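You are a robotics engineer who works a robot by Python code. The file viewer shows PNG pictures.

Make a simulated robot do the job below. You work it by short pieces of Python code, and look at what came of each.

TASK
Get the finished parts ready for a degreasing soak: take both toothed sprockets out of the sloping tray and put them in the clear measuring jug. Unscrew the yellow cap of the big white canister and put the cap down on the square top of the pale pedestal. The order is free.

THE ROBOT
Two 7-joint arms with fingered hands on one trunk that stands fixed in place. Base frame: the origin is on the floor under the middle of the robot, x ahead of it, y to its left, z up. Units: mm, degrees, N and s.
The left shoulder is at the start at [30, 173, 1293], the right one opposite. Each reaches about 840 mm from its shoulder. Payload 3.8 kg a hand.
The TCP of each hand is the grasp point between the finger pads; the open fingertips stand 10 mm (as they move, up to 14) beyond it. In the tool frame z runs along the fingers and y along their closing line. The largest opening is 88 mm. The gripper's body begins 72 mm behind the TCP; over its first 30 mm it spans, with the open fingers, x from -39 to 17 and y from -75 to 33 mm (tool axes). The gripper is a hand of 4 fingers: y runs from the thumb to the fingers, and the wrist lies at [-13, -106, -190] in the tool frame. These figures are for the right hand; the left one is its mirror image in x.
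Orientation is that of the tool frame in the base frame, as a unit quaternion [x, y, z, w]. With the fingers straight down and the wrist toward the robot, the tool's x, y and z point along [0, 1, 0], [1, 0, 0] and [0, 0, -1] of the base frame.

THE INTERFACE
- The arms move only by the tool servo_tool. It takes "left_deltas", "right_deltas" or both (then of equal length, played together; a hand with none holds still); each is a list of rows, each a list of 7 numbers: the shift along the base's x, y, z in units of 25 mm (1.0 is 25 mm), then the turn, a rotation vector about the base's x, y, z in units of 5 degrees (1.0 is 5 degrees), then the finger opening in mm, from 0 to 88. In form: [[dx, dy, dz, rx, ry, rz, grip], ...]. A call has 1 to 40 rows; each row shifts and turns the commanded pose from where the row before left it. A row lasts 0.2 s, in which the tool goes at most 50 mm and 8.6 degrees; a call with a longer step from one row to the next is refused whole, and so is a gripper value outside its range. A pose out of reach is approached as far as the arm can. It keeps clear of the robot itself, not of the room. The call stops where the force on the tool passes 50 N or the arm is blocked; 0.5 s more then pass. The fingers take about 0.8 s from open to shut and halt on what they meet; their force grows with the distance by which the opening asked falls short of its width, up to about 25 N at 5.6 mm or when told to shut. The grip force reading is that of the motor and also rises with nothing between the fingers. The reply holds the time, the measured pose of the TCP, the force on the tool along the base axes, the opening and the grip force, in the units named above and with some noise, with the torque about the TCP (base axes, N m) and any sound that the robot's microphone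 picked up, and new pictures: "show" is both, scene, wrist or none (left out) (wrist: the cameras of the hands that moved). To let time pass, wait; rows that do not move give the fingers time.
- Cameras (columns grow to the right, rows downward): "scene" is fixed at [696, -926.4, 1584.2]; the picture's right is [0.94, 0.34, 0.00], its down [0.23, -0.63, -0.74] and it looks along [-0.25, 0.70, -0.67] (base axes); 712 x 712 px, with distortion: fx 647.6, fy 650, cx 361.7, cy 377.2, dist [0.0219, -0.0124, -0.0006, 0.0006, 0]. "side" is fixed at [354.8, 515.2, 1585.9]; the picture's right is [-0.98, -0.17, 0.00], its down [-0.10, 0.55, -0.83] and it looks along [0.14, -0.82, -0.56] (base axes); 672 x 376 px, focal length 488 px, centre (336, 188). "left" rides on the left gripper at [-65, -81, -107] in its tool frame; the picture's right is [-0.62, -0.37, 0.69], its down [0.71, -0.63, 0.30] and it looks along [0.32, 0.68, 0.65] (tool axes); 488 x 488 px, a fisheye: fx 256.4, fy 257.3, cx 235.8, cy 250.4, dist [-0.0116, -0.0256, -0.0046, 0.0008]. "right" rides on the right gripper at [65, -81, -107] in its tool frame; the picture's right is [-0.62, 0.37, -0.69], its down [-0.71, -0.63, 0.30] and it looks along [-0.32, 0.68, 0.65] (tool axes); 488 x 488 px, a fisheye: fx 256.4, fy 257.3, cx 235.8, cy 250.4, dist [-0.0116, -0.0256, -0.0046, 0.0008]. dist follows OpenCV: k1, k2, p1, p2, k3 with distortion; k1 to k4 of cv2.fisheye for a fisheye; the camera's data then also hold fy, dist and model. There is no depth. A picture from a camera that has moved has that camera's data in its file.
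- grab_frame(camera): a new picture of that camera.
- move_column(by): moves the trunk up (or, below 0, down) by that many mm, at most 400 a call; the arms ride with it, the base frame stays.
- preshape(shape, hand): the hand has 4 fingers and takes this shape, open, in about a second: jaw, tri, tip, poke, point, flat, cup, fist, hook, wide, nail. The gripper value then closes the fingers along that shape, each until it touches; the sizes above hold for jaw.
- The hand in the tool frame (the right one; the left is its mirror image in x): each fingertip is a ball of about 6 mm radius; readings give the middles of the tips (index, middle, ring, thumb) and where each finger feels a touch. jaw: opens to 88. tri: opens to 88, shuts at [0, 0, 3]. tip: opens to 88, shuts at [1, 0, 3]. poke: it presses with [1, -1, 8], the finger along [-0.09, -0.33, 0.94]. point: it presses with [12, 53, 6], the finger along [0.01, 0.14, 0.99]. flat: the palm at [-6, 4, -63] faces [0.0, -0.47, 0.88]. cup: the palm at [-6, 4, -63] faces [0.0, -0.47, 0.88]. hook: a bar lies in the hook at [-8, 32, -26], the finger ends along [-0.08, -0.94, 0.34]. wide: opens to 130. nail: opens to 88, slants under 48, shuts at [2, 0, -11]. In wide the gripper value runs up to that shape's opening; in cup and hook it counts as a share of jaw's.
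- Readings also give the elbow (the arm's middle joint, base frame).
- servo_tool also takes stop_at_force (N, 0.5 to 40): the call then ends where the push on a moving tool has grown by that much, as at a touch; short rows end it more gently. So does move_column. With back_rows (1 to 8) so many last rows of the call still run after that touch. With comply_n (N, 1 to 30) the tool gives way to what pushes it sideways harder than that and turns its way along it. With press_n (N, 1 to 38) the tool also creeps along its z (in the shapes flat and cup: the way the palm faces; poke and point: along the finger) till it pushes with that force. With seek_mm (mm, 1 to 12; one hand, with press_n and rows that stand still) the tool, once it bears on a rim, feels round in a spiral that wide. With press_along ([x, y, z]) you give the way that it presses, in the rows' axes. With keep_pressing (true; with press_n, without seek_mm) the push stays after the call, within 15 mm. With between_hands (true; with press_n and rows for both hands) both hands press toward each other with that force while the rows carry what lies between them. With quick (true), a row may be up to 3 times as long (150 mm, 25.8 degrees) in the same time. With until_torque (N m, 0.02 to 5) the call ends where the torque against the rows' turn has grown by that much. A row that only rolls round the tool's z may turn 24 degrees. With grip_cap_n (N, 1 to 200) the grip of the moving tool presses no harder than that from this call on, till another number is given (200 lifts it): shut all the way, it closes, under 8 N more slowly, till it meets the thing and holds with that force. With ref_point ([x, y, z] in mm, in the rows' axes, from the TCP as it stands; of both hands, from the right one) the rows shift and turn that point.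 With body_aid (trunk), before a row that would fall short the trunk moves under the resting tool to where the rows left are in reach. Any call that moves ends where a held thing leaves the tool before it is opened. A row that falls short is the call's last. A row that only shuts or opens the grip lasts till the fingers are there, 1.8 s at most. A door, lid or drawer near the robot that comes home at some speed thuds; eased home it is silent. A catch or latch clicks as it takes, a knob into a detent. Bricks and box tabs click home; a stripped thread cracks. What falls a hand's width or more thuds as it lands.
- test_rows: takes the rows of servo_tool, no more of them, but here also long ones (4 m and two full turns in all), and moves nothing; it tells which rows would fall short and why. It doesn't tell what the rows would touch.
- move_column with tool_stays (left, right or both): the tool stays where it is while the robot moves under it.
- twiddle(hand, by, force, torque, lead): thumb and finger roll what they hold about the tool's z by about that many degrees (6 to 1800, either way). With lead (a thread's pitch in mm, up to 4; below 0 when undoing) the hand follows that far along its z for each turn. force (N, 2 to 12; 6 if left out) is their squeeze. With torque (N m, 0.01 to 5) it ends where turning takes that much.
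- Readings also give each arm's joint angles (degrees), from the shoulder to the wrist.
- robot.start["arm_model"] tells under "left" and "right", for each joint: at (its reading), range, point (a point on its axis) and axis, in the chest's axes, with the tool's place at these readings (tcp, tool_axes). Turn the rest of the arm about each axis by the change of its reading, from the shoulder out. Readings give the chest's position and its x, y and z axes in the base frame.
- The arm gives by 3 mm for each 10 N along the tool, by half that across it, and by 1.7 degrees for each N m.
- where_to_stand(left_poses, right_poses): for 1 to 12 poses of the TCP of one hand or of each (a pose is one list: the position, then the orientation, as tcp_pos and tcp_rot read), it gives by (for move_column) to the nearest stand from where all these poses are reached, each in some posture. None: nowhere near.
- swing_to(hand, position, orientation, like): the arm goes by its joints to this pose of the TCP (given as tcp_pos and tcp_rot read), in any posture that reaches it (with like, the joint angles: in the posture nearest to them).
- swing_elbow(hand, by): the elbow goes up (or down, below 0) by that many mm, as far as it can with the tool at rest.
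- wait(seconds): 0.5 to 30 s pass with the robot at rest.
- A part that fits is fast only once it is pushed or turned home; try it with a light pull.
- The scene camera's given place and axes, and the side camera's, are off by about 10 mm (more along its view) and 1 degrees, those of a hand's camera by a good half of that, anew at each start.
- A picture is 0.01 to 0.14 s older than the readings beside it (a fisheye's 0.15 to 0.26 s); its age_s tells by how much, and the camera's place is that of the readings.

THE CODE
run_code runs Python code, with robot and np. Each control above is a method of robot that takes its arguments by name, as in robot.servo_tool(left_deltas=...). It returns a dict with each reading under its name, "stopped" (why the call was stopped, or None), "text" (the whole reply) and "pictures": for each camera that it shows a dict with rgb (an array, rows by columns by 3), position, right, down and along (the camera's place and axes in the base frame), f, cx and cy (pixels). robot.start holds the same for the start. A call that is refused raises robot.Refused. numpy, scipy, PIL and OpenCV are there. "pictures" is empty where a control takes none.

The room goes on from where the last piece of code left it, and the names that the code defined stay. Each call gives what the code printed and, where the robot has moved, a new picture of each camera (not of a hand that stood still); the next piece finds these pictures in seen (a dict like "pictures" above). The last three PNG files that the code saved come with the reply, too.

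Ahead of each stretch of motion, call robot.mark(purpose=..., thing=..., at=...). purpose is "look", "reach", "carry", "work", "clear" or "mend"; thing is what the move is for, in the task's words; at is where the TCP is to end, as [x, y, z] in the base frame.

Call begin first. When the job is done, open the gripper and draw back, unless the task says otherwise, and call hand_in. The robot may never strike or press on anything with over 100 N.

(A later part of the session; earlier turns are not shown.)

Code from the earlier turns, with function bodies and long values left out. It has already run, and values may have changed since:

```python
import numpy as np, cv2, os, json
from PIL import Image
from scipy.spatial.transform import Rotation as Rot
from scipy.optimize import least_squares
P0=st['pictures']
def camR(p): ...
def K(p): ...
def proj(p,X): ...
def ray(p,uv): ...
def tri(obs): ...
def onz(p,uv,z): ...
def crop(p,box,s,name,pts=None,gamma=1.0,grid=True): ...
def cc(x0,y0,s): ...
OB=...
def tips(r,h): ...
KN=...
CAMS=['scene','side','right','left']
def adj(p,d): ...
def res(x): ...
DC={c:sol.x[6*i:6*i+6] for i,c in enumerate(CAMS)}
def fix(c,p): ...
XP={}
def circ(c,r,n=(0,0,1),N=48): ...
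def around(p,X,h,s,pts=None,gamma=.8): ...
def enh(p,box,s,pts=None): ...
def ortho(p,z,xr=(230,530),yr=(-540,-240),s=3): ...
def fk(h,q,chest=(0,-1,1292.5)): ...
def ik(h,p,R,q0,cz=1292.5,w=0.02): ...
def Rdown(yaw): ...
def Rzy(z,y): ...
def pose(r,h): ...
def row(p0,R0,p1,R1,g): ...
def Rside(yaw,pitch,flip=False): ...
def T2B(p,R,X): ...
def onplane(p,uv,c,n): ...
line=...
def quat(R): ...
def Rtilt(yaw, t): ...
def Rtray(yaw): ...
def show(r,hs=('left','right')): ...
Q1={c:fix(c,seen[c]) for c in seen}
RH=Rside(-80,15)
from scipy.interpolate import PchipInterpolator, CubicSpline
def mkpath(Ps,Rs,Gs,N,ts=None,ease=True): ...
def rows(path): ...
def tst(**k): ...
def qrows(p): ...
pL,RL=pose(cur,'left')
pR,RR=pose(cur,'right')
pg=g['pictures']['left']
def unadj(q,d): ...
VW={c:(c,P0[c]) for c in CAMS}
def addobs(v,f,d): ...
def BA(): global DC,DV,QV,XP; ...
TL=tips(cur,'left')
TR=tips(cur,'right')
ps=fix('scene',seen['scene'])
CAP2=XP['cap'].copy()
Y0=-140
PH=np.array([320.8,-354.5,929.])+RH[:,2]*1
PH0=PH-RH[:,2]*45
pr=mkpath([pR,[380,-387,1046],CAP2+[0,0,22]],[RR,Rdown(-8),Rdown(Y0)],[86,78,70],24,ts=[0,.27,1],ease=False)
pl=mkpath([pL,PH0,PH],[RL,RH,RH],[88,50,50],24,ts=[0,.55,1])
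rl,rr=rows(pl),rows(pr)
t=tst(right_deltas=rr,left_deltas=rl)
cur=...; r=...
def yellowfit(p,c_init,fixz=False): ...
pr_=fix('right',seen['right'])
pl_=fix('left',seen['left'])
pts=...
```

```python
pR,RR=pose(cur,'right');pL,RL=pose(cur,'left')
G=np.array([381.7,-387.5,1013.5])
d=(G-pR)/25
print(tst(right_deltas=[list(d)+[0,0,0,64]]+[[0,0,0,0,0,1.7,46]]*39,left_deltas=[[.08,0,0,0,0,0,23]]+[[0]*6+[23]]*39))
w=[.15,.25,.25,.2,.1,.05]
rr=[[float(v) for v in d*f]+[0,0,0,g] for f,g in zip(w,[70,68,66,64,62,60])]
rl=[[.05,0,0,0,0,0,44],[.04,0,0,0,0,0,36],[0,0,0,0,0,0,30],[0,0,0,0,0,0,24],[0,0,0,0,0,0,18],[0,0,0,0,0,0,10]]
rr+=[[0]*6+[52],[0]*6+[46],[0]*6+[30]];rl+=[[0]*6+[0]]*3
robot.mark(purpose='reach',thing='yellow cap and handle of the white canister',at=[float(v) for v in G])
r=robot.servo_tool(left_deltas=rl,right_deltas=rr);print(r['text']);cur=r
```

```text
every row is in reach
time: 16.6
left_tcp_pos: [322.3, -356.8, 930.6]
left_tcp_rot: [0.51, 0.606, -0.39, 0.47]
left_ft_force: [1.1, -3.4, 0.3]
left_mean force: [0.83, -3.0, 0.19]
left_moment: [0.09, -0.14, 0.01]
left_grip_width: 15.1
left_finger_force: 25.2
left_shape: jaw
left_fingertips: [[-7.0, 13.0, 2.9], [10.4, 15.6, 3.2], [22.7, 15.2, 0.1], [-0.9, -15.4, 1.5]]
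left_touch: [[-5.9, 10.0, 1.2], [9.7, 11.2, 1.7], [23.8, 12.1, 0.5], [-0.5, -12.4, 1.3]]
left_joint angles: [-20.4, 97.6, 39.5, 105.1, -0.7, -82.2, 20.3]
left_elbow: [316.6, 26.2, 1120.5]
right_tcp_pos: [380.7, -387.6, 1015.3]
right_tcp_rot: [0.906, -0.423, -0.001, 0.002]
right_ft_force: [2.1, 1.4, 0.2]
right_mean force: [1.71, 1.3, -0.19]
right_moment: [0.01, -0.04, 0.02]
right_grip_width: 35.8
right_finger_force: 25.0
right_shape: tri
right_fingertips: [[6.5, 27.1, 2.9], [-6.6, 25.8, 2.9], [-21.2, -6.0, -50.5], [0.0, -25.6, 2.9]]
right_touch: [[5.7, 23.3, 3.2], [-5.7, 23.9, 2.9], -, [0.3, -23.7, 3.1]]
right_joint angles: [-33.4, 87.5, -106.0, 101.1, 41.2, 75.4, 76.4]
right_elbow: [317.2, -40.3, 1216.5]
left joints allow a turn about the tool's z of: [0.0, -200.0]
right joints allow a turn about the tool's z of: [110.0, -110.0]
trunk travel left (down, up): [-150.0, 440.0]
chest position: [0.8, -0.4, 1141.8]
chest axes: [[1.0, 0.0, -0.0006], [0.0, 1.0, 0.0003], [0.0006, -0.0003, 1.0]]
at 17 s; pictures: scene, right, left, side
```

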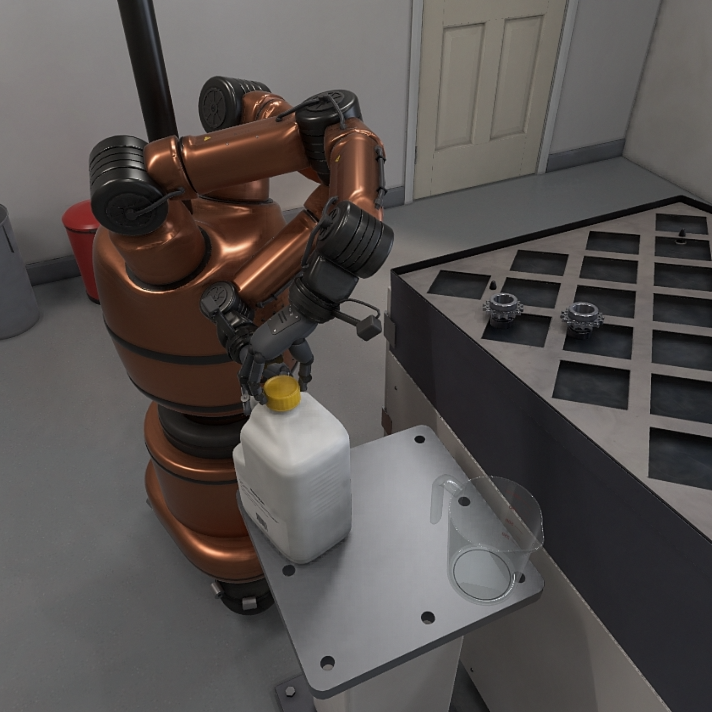

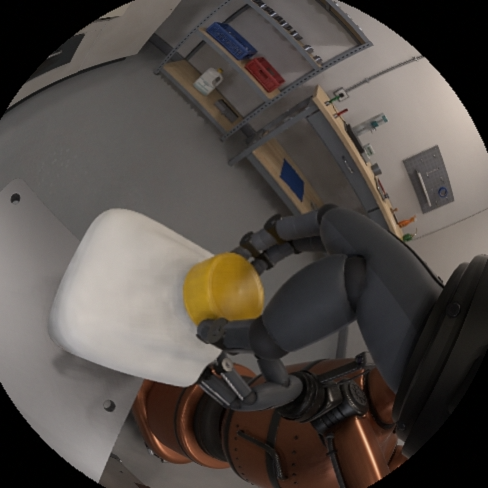

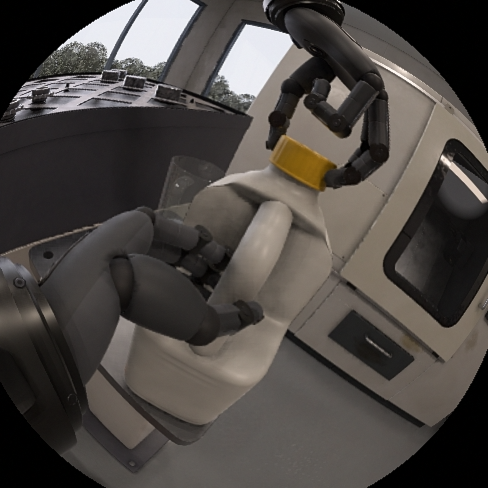

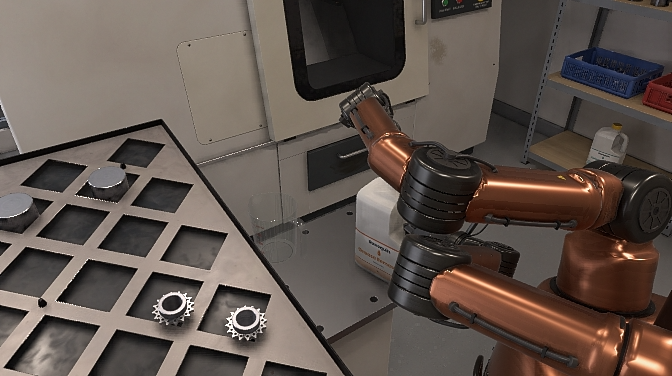

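```python
B0={c:seen[c] for c in seen}
robot.mark(purpose='work',thing='yellow cap (unscrew)',at=[381,-387,1015])
rr=[[0,0,0,0,0,.6,0],[0,0,0,0,0,.8,0]]+[[0,0,.005,0,0,1.1,0]]*6
r=robot.servo_tool(right_deltas=rr);print(r['text']);cur=r
pl_=robot.grab_frame(camera='left')['pictures']['left'];pr_=robot.grab_frame(camera='right')['pictures']['right']
Image.fromarray(np.vstack([np.hstack([crop(B0['left'],(240,90,400,230),4,None,gamma=.7),crop(pl_,(240,90,400,230),4,None,gamma=.7)]),np.hstack([crop(B0['right'],(150,220,310,360),4,None),crop(pr_,(150,220,310,360),4,None)])])).save('a.png')
```

```text
time: 18.7
left_tcp_pos: [322.2, -356.9, 930.6]
left_tcp_rot: [0.509, 0.607, -0.39, 0.47]
left_ft_force: [0.5, -2.8, -0.2]
left_moment: [0.07, -0.07, 0.01]
left_grip_width: 13.8
left_finger_force: 25.2
left_shape: jaw
left_fingertips: [[-6.3, 12.8, 3.0], [10.5, 13.9, 2.9], [22.7, 15.2, 0.1], [-0.9, -15.4, 1.5]]
left_touch: [[-6.7, 10.0, 1.5], [10.1, 10.9, 3.4], [23.9, 10.5, 1.0], [-0.3, -12.5, 1.2]]
left_joint angles: [-20.4, 97.8, 39.4, 104.9, -0.9, -82.2, 20.4]
left_elbow: [316.6, 26.2, 1120.5]
right_tcp_pos: [383.5, -387.7, 1014.0]
right_tcp_rot: [0.996, -0.091, 0.0, 0.005]
right_ft_force: [5.1, -0.5, 1.3]
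right_moment: [-0.2, 0.0, -0.05]
right_grip_width: 33.4
right_finger_force: 24.9
right_shape: tri
right_fingertips: [[11.5, 23.8, 2.7], [-5.2, 27.3, 3.0], [-21.2, -3.3, -54.2], [-11.5, -23.9, 1.7]]
right_touch: [[8.6, 21.0, 3.1], [-3.9, 24.6, 2.9], -, [-9.4, -21.0, 1.5]]
right_joint angles: [-45.1, 79.0, -99.6, 118.3, 46.1, 41.8, 40.1]
right_elbow: [277.5, -10.3, 1275.9]
right joints allow a turn about the tool's z of: [150.0, -80.0]
trunk travel left (down, up): [-150.0, 440.0]
chest position: [0.5, -0.3, 1143.5]
chest axes: [[1.0, 0.0003, -0.0007], [-0.0003, 1.0, 0.0004], [0.0007, -0.0004, 1.0]]
at 19 s; pictures: scene, right, side, a.png
```

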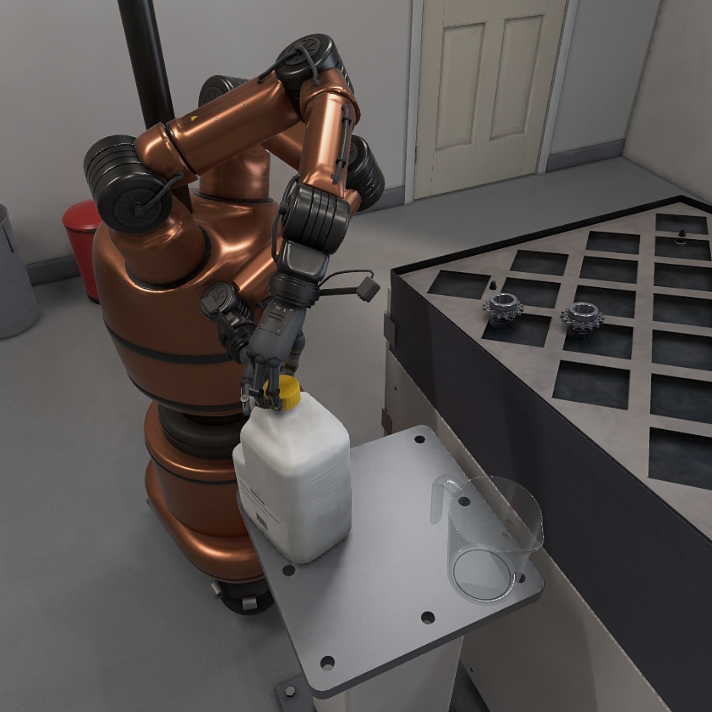

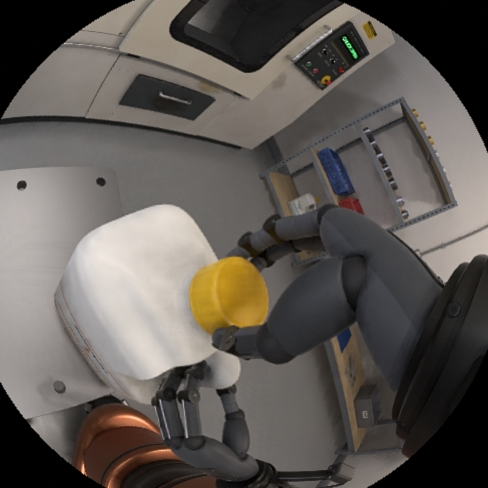

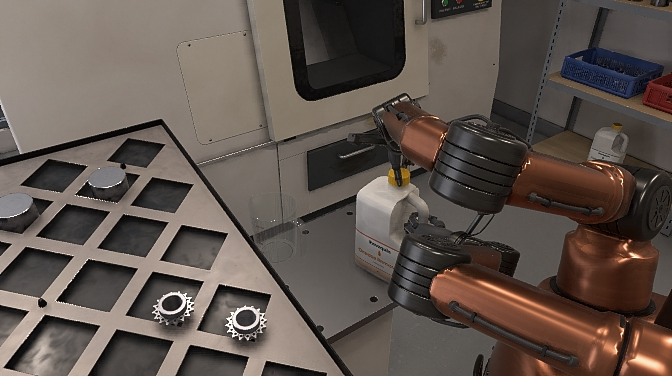

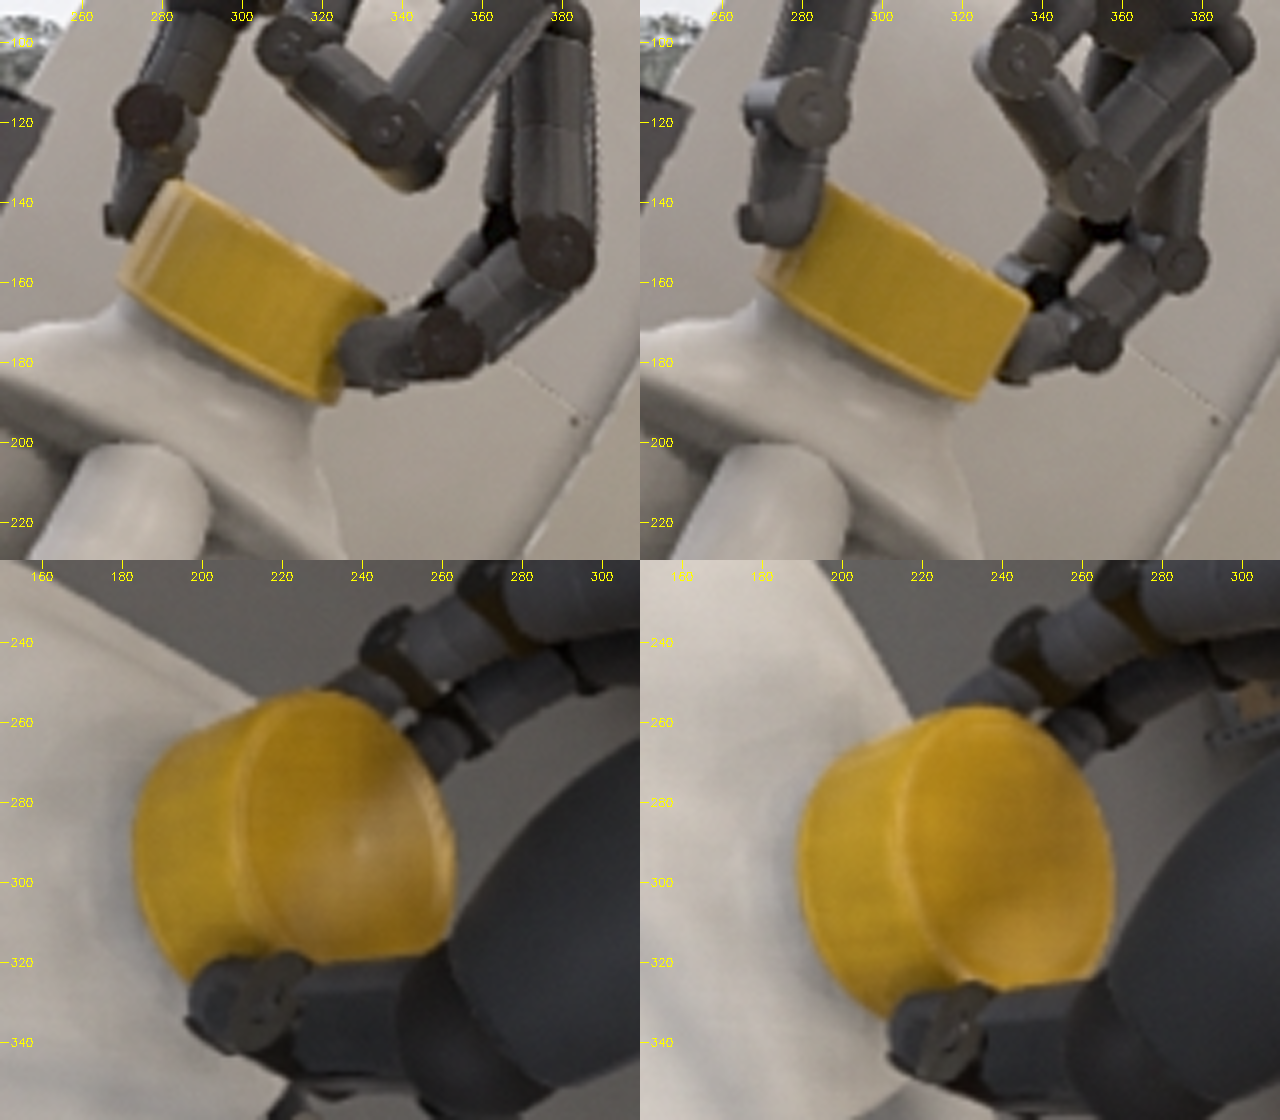

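```python
print(tst(right_deltas=[[0,0,.003,0,0,1.7,0]]*34))
rr=[[.015,0,.003,0,0,1.0,0]]*2+[[0,0,.003,0,0,1.6,0]]*13
t=tst(right_deltas=rr);print(t)
if t.startswith('every'):
    r=robot.servo_tool(right_deltas=rr);print(r['text']);cur=r
    pl_=robot.grab_frame(camera='left')['pictures']['left']
    Image.fromarray(np.hstack([crop(B0['left'],(240,90,400,230),4,None,gamma=.7),crop(pl_,(240,90,400,230),4,None,gamma=.7)])).save('a.png')
```

```text
every row is in reach
every row is in reach
time: 23.0
left_tcp_pos: [320.9, -357.5, 930.1]
left_tcp_rot: [0.509, 0.606, -0.389, 0.47]
left_ft_force: [1.7, -3.3, -0.1]
left_moment: [0.06, -0.12, -0.03]
left_grip_width: 13.8
left_finger_force: 25.6
left_shape: jaw
left_fingertips: [[-3.9, 12.6, 3.4], [7.7, 13.4, 2.5], [22.7, 15.2, 0.1], [0.4, -15.4, 1.8]]
left_touch: [[-4.1, 9.8, 1.6], [9.3, 11.4, 1.6], [23.2, 11.8, 0.3], [-0.1, -11.7, 1.5]]
left_joint angles: [-20.3, 97.7, 39.3, 104.9, -1.0, -82.1, 20.5]
left_elbow: [316.6, 26.2, 1120.5]
right_tcp_pos: [381.4, -386.9, 1017.1]
right_tcp_rot: [0.615, 0.788, -0.003, 0.003]
right_ft_force: [-5.9, 0.6, 0.8]
right_moment: [-0.03, 0.02, -0.02]
right_grip_width: 34.1
right_finger_force: 25.0
right_shape: tri
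right_fingertips: [[8.1, 25.2, 2.7], [-8.2, 24.9, 2.8], [-21.2, -3.3, -54.2], [0.3, -27.7, 2.8]]
right_touch: [[7.2, 21.2, 2.8], [-7.0, 22.9, 2.9], -, [-0.1, -24.0, 1.7]]
right_joint angles: [103.8, 23.3, 75.2, 122.7, -30.3, 17.4, -31.3]
right_elbow: [30.5, -404.9, 1368.1]
right joints allow a turn about the tool's z of: [20.0, -180.0]
trunk travel left (down, up): [-150.0, 440.0]
chest position: [-0.4, -1.1, 1144.0]
chest axes: [[1.0, -0.0001, 0.0003], [0.0001, 1.0, 0.0006], [-0.0003, -0.0006, 1.0]]
at 23 s; pictures: scene, right, side, a.png
```

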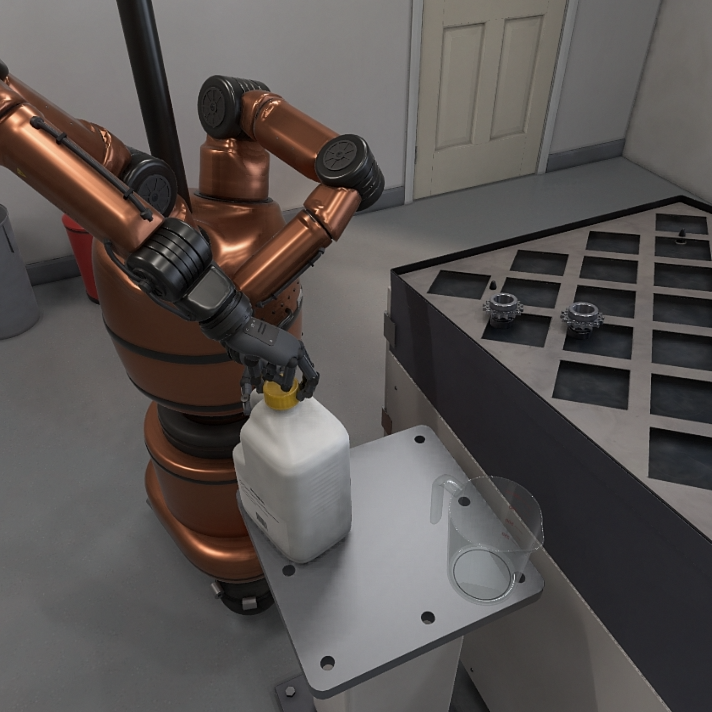

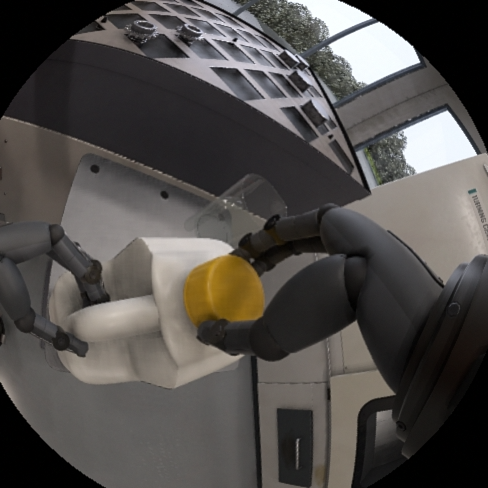

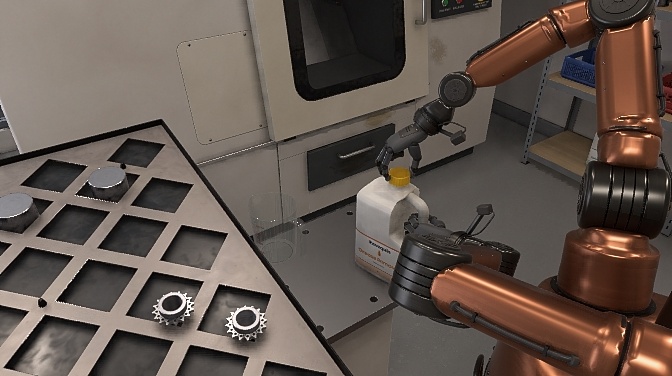

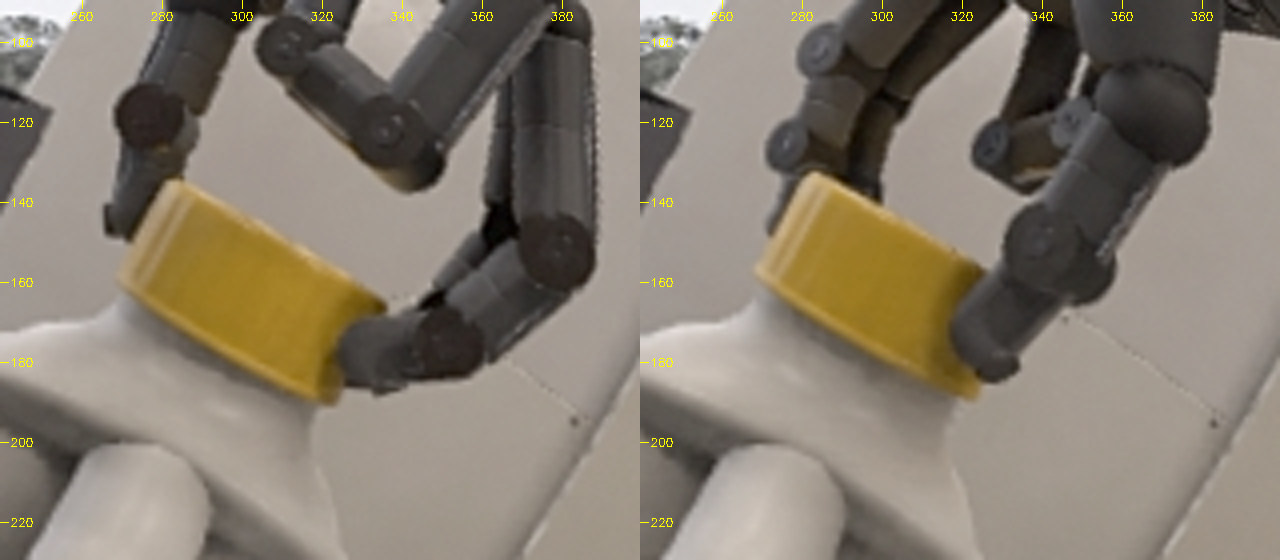

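```python
for n in(20,22,24): print(n*8,tst(right_deltas=[[0,0,.003,0,0,1.6,0]]*n))
rr=[[-.015,0,.003,0,0,1.0,0]]*2+[[0,0,.0035,0,0,1.6,0]]*18+[[0,0,.003,0,0,1.0,0]]
t=tst(right_deltas=rr);print(t)
if t.startswith('every'):
    r=robot.servo_tool(right_deltas=rr);print(r['text']);cur=r
    pl_=robot.grab_frame(camera='left')['pictures']['left']
    Image.fromarray(np.hstack([crop(B0['left'],(240,90,400,230),4,None,gamma=.7),crop(pl_,(240,90,400,230),4,None,gamma=.7)])).save('a.png')
```

```text
160 every row is in reach
176 every row is in reach
192 right hand would fall short: row 24 (row 24: joint 6, 7 at its end (1 is at the shoulder); short by 1.0 mm and 8.0 degrees; another posture of the arm reaches the last pose; with body_aid the robot looks for a place from which the rows are in reach)
every row is in reach
time: 27.5
left_tcp_pos: [321.1, -357.7, 929.9]
left_tcp_rot: [0.51, 0.606, -0.39, 0.47]
left_ft_force: [1.3, -3.0, 1.0]
left_moment: [0.06, -0.14, -0.02]
left_grip_width: 13.8
left_finger_force: 24.8
left_shape: jaw
left_fingertips: [[-3.9, 12.6, 3.4], [7.7, 13.4, 2.5], [22.7, 15.2, 0.1], [0.4, -15.4, 1.8]]
left_touch: [[-4.0, 9.9, 0.7], [9.2, 10.7, 2.0], [22.6, 11.4, -0.4], [0.5, -11.1, -0.7]]
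left_joint angles: [-20.4, 97.6, 39.4, 105.0, -0.9, -82.1, 20.4]
left_elbow: [316.6, 26.2, 1120.5]
right_tcp_pos: [381.6, -386.8, 1018.7]
right_tcp_rot: [-0.663, 0.748, 0.003, 0.001]
right_ft_force: [-2.6, 0.1, 0.2]
right_moment: [-0.02, 0.02, -0.03]
right_grip_width: 34.5
right_finger_force: 25.2
right_shape: tri
right_fingertips: [[7.0, 26.3, 2.9], [-7.6, 26.3, 3.4], [-21.2, -3.3, -54.2], [-1.1, -26.9, 1.7]]
right_touch: [[6.4, 23.4, 2.3], [-7.4, 23.1, 3.4], -, [-1.1, -22.8, 1.8]]
right_joint angles: [57.0, 49.1, 60.9, 83.4, -50.8, 111.6, -158.7]
right_elbow: [192.4, -426.7, 1262.1]
right joints allow a turn about the tool's z of: [180.0, -20.0]
trunk travel left (down, up): [-150.0, 440.0]
chest position: [1.1, -1.0, 1142.9]
chest axes: [[1.0, 0.0, -0.0003], [0.0, 1.0, 0.0004], [0.0003, -0.0004, 1.0]]
at 27 s; pictures: scene, right, side, a.png
```

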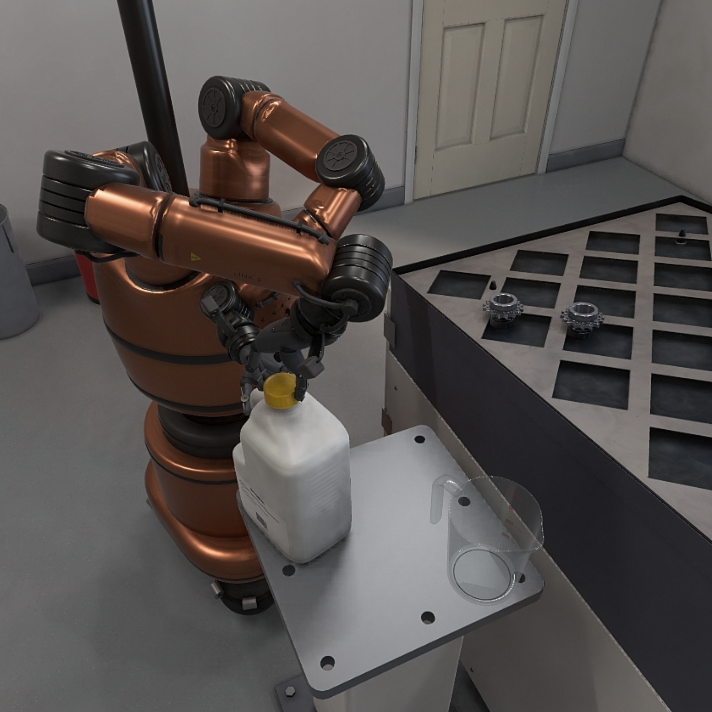

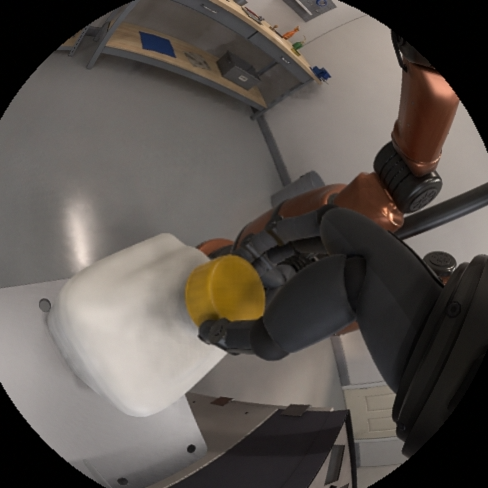

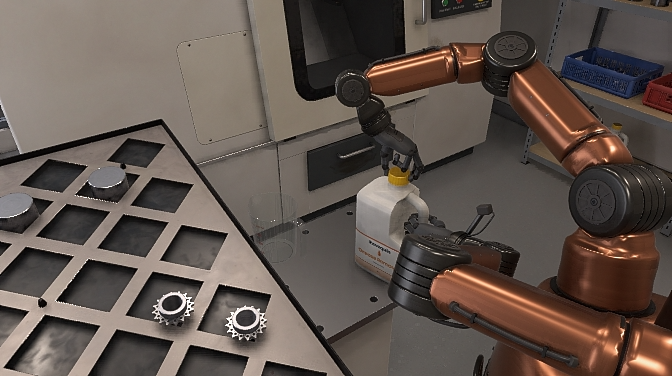

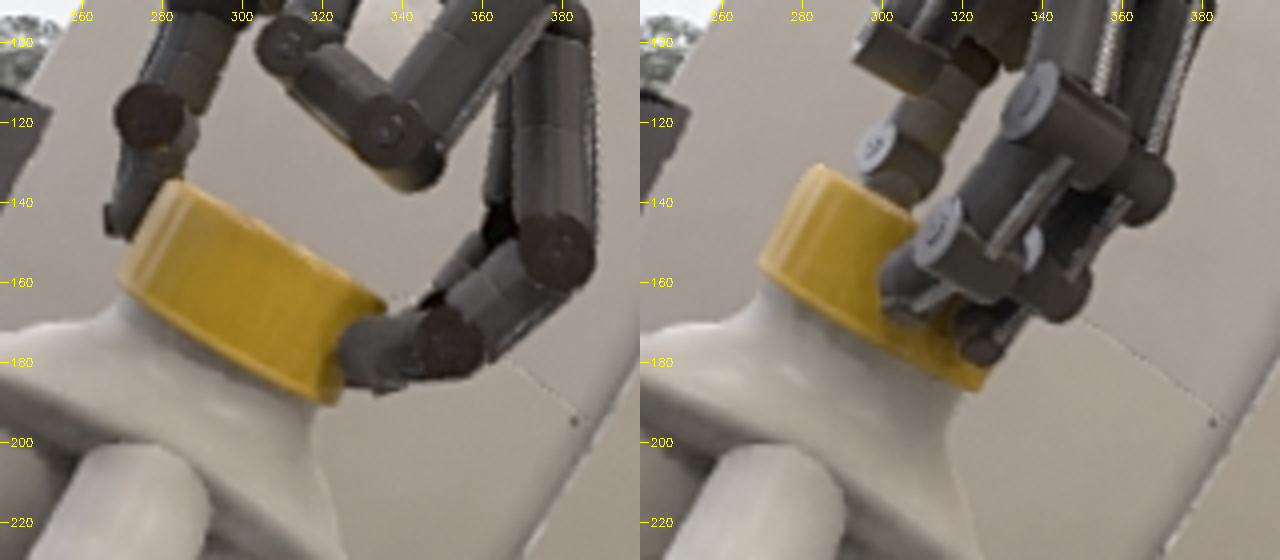

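```python
robot.mark(purpose='work',thing='yellow cap (lift it off the neck)',at=[381,-387,1024])
r=robot.servo_tool(right_deltas=[[0,0,.04,0,0,0,0]]*5,stop_at_force=4);print(r['text']);cur=r
pl_=robot.grab_frame(camera='left')['pictures']['left']
Image.fromarray(np.hstack([crop(B0['left'],(240,90,400,230),4,None,gamma=.7),crop(pl_,(240,90,400,230),4,None,gamma=.7)])).save('a.png')
```

```text
time: 29.5
left_tcp_pos: [321.2, -357.8, 930.1]
left_tcp_rot: [0.51, 0.606, -0.39, 0.47]
left_ft_force: [1.2, -3.6, 0.2]
left_moment: [0.02, -0.13, -0.01]
left_grip_width: 13.3
left_finger_force: 25.0
left_shape: jaw
left_fingertips: [[-4.6, 11.7, 3.7], [10.0, 14.1, 2.5], [22.7, 15.2, 0.1], [0.4, -15.4, 1.8]]
left_touch: [[-4.9, 8.8, 1.3], [9.1, 10.7, 1.9], [22.8, 10.7, -0.6], [-0.2, -11.8, 0.5]]
left_joint angles: [-20.4, 97.6, 39.4, 105.0, -0.9, -82.2, 20.4]
left_elbow: [316.6, 26.2, 1120.5]
right_tcp_pos: [382.3, -387.8, 1022.9]
right_tcp_rot: [-0.662, 0.75, 0.002, 0.002]
right_ft_force: [0.3, 0.2, 0.5]
right_moment: [0.01, -0.04, -0.01]
right_grip_width: 34.5
right_finger_force: 24.4
right_shape: tri
right_fingertips: [[7.0, 26.3, 2.9], [-7.6, 26.3, 3.4], [-21.2, -3.3, -54.2], [-1.1, -26.9, 1.7]]
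right_touch: [[5.7, 23.3, 2.6], [-7.3, 22.6, 3.1], -, [-1.1, -23.1, 2.4]]
right_joint angles: [56.8, 48.7, 61.0, 83.2, -50.4, 112.0, -158.6]
right_elbow: [194.5, -425.7, 1262.1]
right joints allow a turn about the tool's z of: [180.0, -20.0]
trunk travel left (down, up): [-150.0, 440.0]
chest position: [1.2, -1.1, 1142.9]
chest axes: [[1.0, 0.0, -0.0004], [0.0, 1.0, 0.0006], [0.0004, -0.0006, 1.0]]
at 30 s; pictures: scene, right, side, a.png
```

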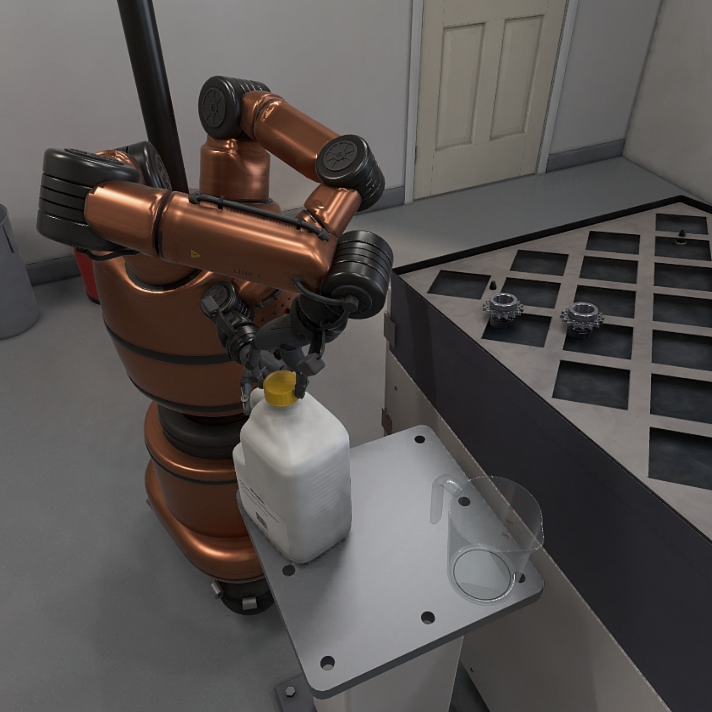

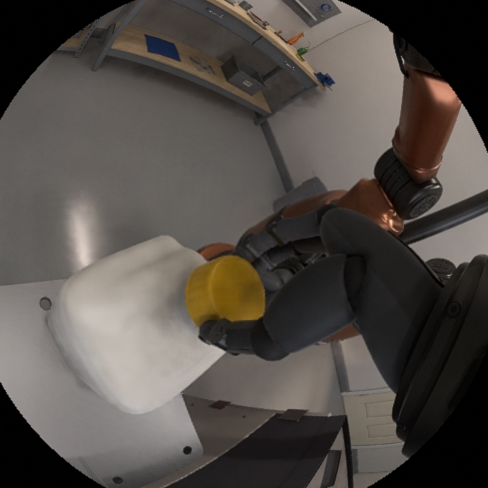

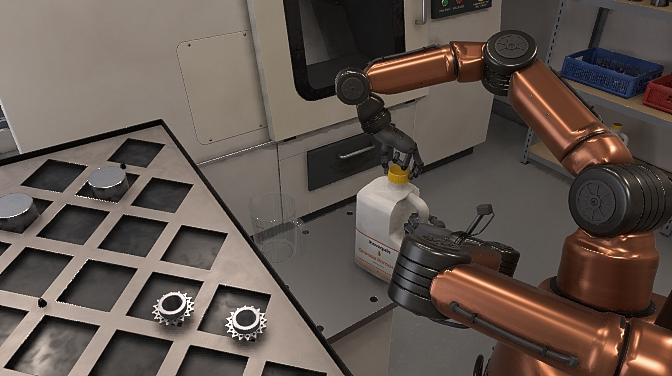

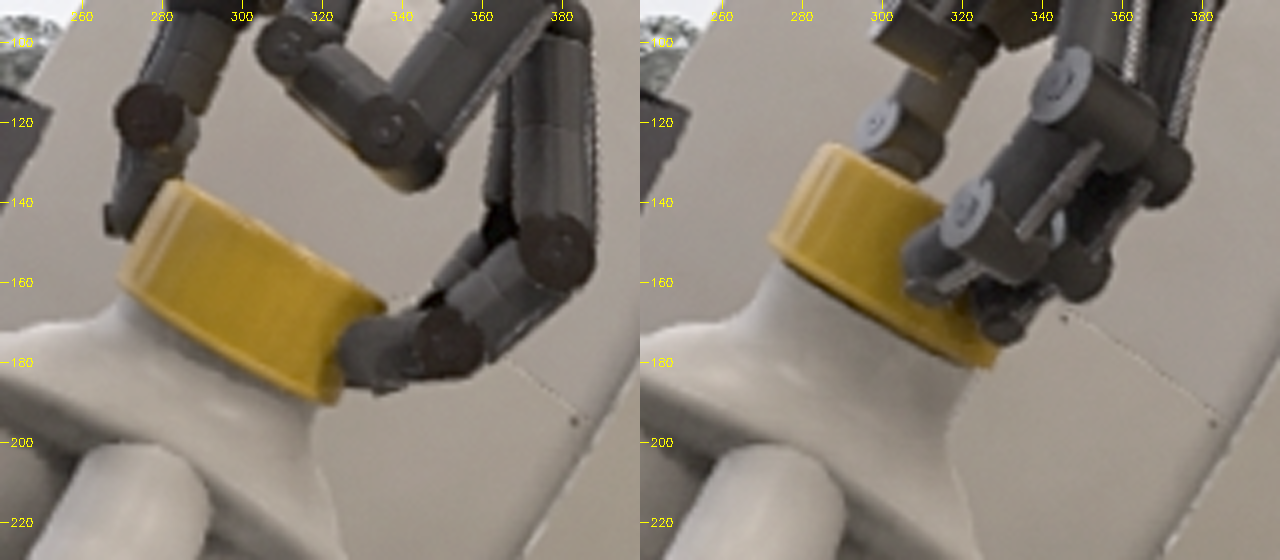

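```python
pR,RR=pose(cur,'right');pL,RL=pose(cur,'left')
yR=np.degrees(np.arctan2(RR[1,1],RR[0,1]));print(yR)
SP=np.array([520,-245,0.])
def hold(p,R,g,n): return [(p,R,g)]*n
def cat(*ps):
    o=list(ps[0])
    for p in ps[1:]: o+=list(p[1:])
    return o
pr=cat(mkpath([pR,pR+[0,0,24]],[RR,RR],[0,0],4),
       mkpath([pR+[0,0,24],[392,-382,1062],[440,-350,1062],[500,-275,1045],SP+[0,0,960]],[RR,Rdown(140),Rdown(70),Rdown(5),Rdown(-25)],[0]*5,30,ts=[0,.167,.52,.848,1],ease=False))
rr=rows(pr)
for park,Rp in(([320,250,1110],Rdown(0)),([330,230,1100],Rside(-50,60)),([350,200,1080],Rside(-40,45)),([330,260,1100],Rside(-20,60))):
    Rm=Rot.from_rotvec(Rot.from_matrix(Rp@RL.T).as_rotvec()*.25).as_matrix()@RL
    pl=cat(hold(pL,RL,0,4),[(pL,RL,0),(pL,RL,25),(pL,RL,42),(pL,RL,50)],mkpath([pL,pL-RL[:,2]*55,[345,-170,1010],park],[RL,RL,Rm,Rp],[50,50,60,70],28,ts=[0,.2,.42,1]))
    rl=rows(pl);print(park,tst(left_deltas=rl,right_deltas=rr))
```

```text
172.86759827094923
rows 34 max step 25.6 6.6
rows 34 max step 43.0 5.6
[320, 250, 1110] left hand would fall short: row 20, 21, 22, 23, 24, 25, 26, 27, 28, 29, 30, 31, 32, 33, 34 (row 20: joint 4 at its end (1 is at the shoulder); short by 11.0 mm and 1.0 degrees; another posture of the arm reaches the last pose; with body_aid the robot looks for
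rows 34 max step 42.9 4.0
[330, 230, 1100] left hand would fall short: row 20, 21, 22, 23, 24, 25, 26, 27, 28, 29, 30, 31, 32, 33, 34 (row 20: joint 4 at its end (1 is at the shoulder); short by 24.0 mm and 2.0 degrees; the last pose is in reach with the trunk moved by -100.0 mm; with body_aid the robo
rows 34 max step 42.7 3.7
[350, 200, 1080] left hand would fall short: row 20, 21, 22, 23, 24, 25, 26, 27, 28, 29, 30, 31, 32, 33, 34 (row 20: joint 4 at its end (1 is at the shoulder); short by 22.0 mm and 2.0 degrees; the last pose is in reach with the trunk moved by -150.0 mm; with body_aid the robo
rows 34 max step 43.0 5.4
[330, 260, 1100] left hand would fall short: row 20, 21, 22, 23, 24, 25, 26, 27, 28, 29, 30, 31, 32, 33, 34 (row 20: joint 4 at its end (1 is at the shoulder); short by 11.0 mm and 1.0 degrees; the last pose is in reach with the trunk moved by -100.0 mm; with body_aid the robo
at 30 s; pictures: scene, side
```

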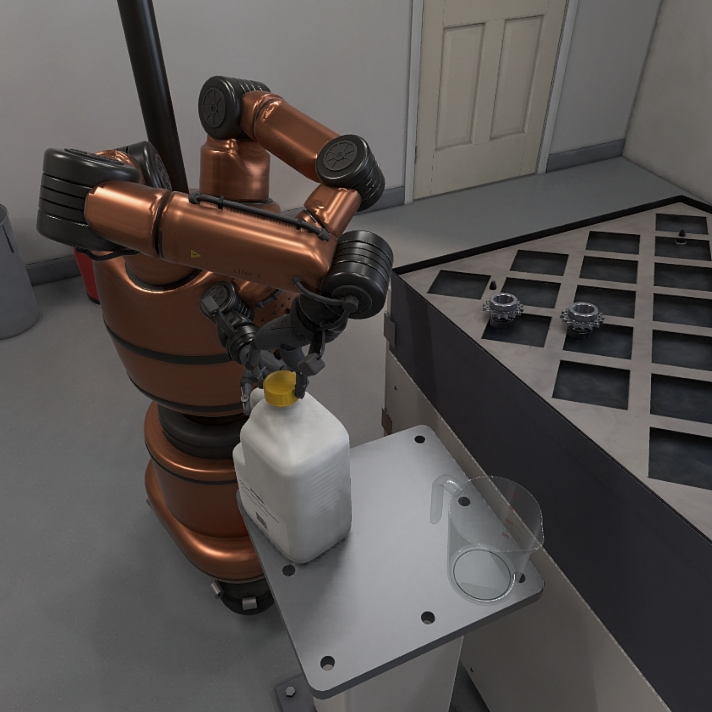

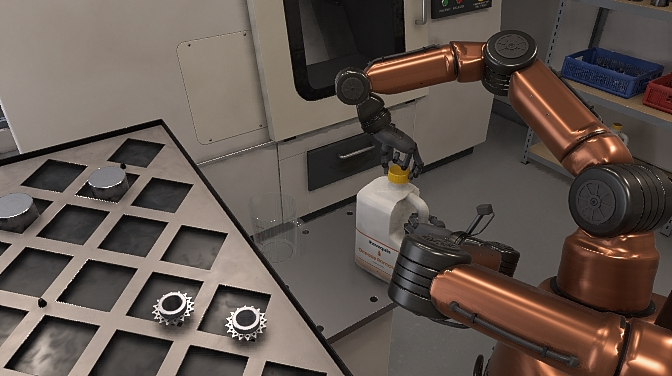

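```python
CH=(0,-1,1143)
qL=np.array(cur['left_joint angles'])
q1,e=ik('left',pL-RL[:,2]*70+[8,0,8],RL,qL,1143);print(q1.round(0),e)
def jpath(h,qs,ts,N,g):
    u=np.linspace(0,1,N+1);u=u-.6*np.sin(2*np.pi*u)/(2*np.pi)
    Q=PchipInterpolator(ts,np.array(qs,float))(u);return [fk(h,q,CH)[:2]+(g,) for q in Q],Q
def anchor(path,p,R):
    dp=p-path[0][0];dR=R@path[0][1].T;return [(a+dp,dR@b,g) for a,b,g in path]
for qm,qp in(([-8,70,28,118,0,-68,22],[42,50,15,120,0,-50,22]),([-8,68,25,118,0,-65,22],[50,48,10,120,0,-45,22])):
    jp,Q=jpath('left',[qL,q1,qm,qp],[0,.22,.45,1],28,50)
    jp=anchor(jp,pL,RL)
    for k in range(0,29,3):
        p,R,pts=fk('left',Q[k],CH);print(jp[k][0].round(0),R[:,2].round(2),'wr',pts[5].round(0),'el',pts[3].round(0))
    pl=cat(hold(pL,RL,0,4),[(pL,RL,0),(pL,RL,25),(pL,RL,42),(pL,RL,50)],jp)
    rl=rows(pl);print(tst(left_deltas=rl,right_deltas=rr))
```

```text
[-13.  90.  38. 121.  -2. -88.  21.] 0.0022539553564146463
[ 321. -358.  930.] [ 0.17 -0.95 -0.25] wr [ 184. -193.  966.] el [ 318.   25. 1123.]
[ 308. -340.  932.] [ 0.16 -0.95 -0.25] wr [ 172. -174.  970.] el [ 323.   35. 1123.]
[ 297. -316.  940.] [ 0.14 -0.96 -0.25] wr [ 165. -148.  980.] el [ 330.   51. 1131.]
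[ 324. -288.  957.] [ 0.18 -0.95 -0.25] wr [ 185. -124.  993.] el [ 340.   78. 1152.]
[ 417. -247.  977.] [ 0.22 -0.91 -0.35] wr [ 273.  -89. 1020.] el [ 341.  124. 1219.]
[ 497. -161.  980.] [ 0.31 -0.84 -0.45] wr [ 339.  -24. 1040.] el [ 333.  181. 1258.]
[560. -20. 961.] [ 0.43 -0.72 -0.55] wr [ 383.   77. 1041.] el [ 315.  255. 1273.]
[575. 128. 926.] [ 0.52 -0.58 -0.63] wr [ 389.  179. 1027.] el [ 289.  320. 1272.]
[554. 233. 892.] [ 0.56 -0.47 -0.68] wr [ 371.  250. 1009.] el [ 262.  364. 1264.]
[527. 297. 867.] [ 0.57 -0.4  -0.72] wr [350. 292. 995.] el [ 242.  390. 1256.]
rows 34 max step 54.4 4.9
every row is in reach
[ 321. -358.  930.] [ 0.17 -0.95 -0.25] wr [ 184. -193.  966.] el [ 318.   25. 1123.]
[ 307. -340.  932.] [ 0.16 -0.95 -0.25] wr [ 172. -174.  970.] el [ 323.   35. 1123.]
[ 296. -317.  939.] [ 0.14 -0.96 -0.26] wr [ 164. -148.  979.] el [ 330.   51. 1130.]
[ 324. -288.  957.] [ 0.18 -0.95 -0.25] wr [ 186. -124.  993.] el [ 340.   78. 1152.]
[ 425. -236.  969.] [ 0.22 -0.89 -0.39] wr [ 282.  -80. 1019.] el [ 340.  128. 1226.]
[ 508. -134.  965.] [ 0.3  -0.8  -0.52] wr [ 351.   -2. 1037.] el [ 329.  189. 1267.]
[564.  34. 934.] [ 0.42 -0.65 -0.63] wr [ 389.  116. 1033.] el [ 308.  270. 1278.]
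[556. 204. 891.] [ 0.49 -0.5  -0.71] wr [ 379.  234. 1015.] el [ 274.  342. 1273.]
[511. 320. 853.] [ 0.51 -0.38 -0.77] wr [345. 312. 995.] el [ 239.  389. 1264.]
[465. 386. 829.] [ 0.51 -0.31 -0.81] wr [311. 355. 980.] el [ 211.  416. 1256.]
rows 34 max step 62.9 5.9
every row is in reach
at 30 s; pictures: scene, side
```

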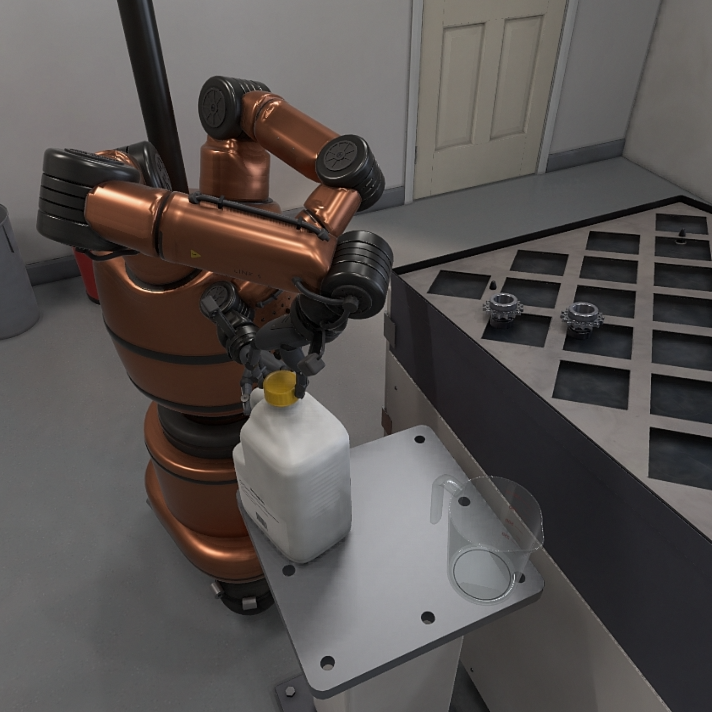

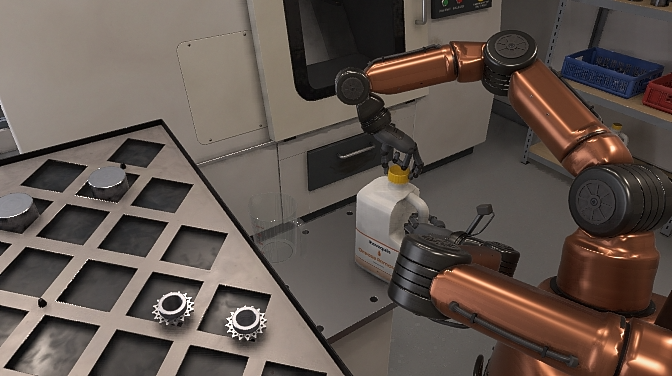

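```python
Wp=[pL,pL-RL[:,2]*55+[3,0,5],[395,-185,1025],[490,40,1115],[465,310,1150]]
WR=[RL,RL,Rside(-75,20),Rside(-52,28),Rside(-28,35)]
jp=mkpath(Wp,WR,[50,50,56,64,70],28,ts=[0,.2,.42,.68,1])
q=qL
for k in range(0,29,2):
    q,e=ik('left',jp[k][0],jp[k][1],q,1143);pts=fk('left',q,CH)[2];print(jp[k][0].round(0),q.round(0),round(e,1),'wr',pts[5].round(0),'el',pts[3].round(0),'R',pr[k+6][0].round(0))
pl=cat(hold(pL,RL,0,4),[(pL,RL,0),(pL,RL,25),(pL,RL,42),(pL,RL,50)],jp)
rl=rows(pl);print(tst(left_deltas=rl,right_deltas=rr))
```

```text
[ 321. -358.  930.] [-20.  98.  39. 105.  -1. -82.  20.] 0.0 wr [ 184. -193.  966.] el [ 318.   25. 1122.] R [ 385. -386. 1055.]
[ 319. -353.  931.] [-20.  97.  39. 106.  -1. -83.  20.] 0.0 wr [ 181. -188.  966.] el [ 319.   27. 1123.] R [ 389. -384. 1061.]
[ 317. -345.  933.] [-19.  97.  39. 108.  -1. -84.  21.] 0.0 wr [ 179. -180.  968.] el [ 322.   32. 1125.] R [ 395. -380. 1062.]
[ 315. -331.  938.] [-18.  95.  39. 112.  -2. -85.  21.] 0.0 wr [ 178. -166.  974.] el [ 326.   42. 1130.] R [ 402. -376. 1062.]
[ 315. -308.  948.] [-15.  93.  38. 117.  -2. -87.  21.] 0.0 wr [ 177. -143.  983.] el [ 334.   60. 1140.] R [ 411. -371. 1062.]
[ 333. -269.  971.] [-10.  86.  39. 125.   1. -87.  20.] 0.0 wr [ 191. -109. 1013.] el [ 344.   97. 1168.] R [ 421. -364. 1062.]
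[ 381. -207. 1013.] [ -1.  72.  41. 132.   6. -79.  18.] 0.0 wr [ 234.  -55. 1063.] el [ 344.  173. 1223.] R [ 432. -357. 1062.]
[ 430. -123. 1056.] [ 10.  56.  46. 138.  15. -72.  18.] 0.0 wr [ 265.    4. 1117.] el [ 312.  248. 1285.] R [ 442. -348. 1062.]
[ 479.  -20. 1098.] [ 22.  38.  49. 139.  24. -59.  18.] 0.0 wr [ 296.   73. 1171.] el [ 241.  307. 1350.] R [ 454. -336. 1061.]
[ 490.   72. 1121.] [ 32.  23.  49. 141.  27. -49.  21.] 0.0 wr [ 297.  133. 1202.] el [ 168.  323. 1395.] R [ 467. -320. 1059.]
[ 488.  148. 1135.] [ 41.  11.  47. 141.  25. -39.  27.] 0.0 wr [ 292.  185. 1222.] el [ 111.  314. 1424.] R [ 480. -303. 1055.]
[ 484.  209. 1144.] [ 47.   4.  44. 140.  20. -32.  32.] 0.0 wr [ 287.  225. 1235.] el [  79.  298. 1438.] R [ 492. -286. 1050.]
[ 478.  253. 1148.] [ 50.  -0.  40. 139.  15. -28.  37.] 0.0 wr [ 282.  255. 1243.] el [  63.  287. 1445.] R [ 503. -271. 1041.]
[ 471.  285. 1150.] [ 52.  -3.  37. 139.  11. -25.  40.] 0.0 wr [ 277.  276. 1247.] el [  55.  281. 1448.] R [ 512. -258. 1008.]
[ 465.  310. 1150.] [ 53.  -4.  34. 138.   8. -24.  43.] 0.0 wr [ 272.  293. 1249.] el [  50.  277. 1450.] R [ 520. -245.  960.]
rows 34 max step 62.1 5.3
every row is in reach
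at 30 s; pictures: scene, side
```

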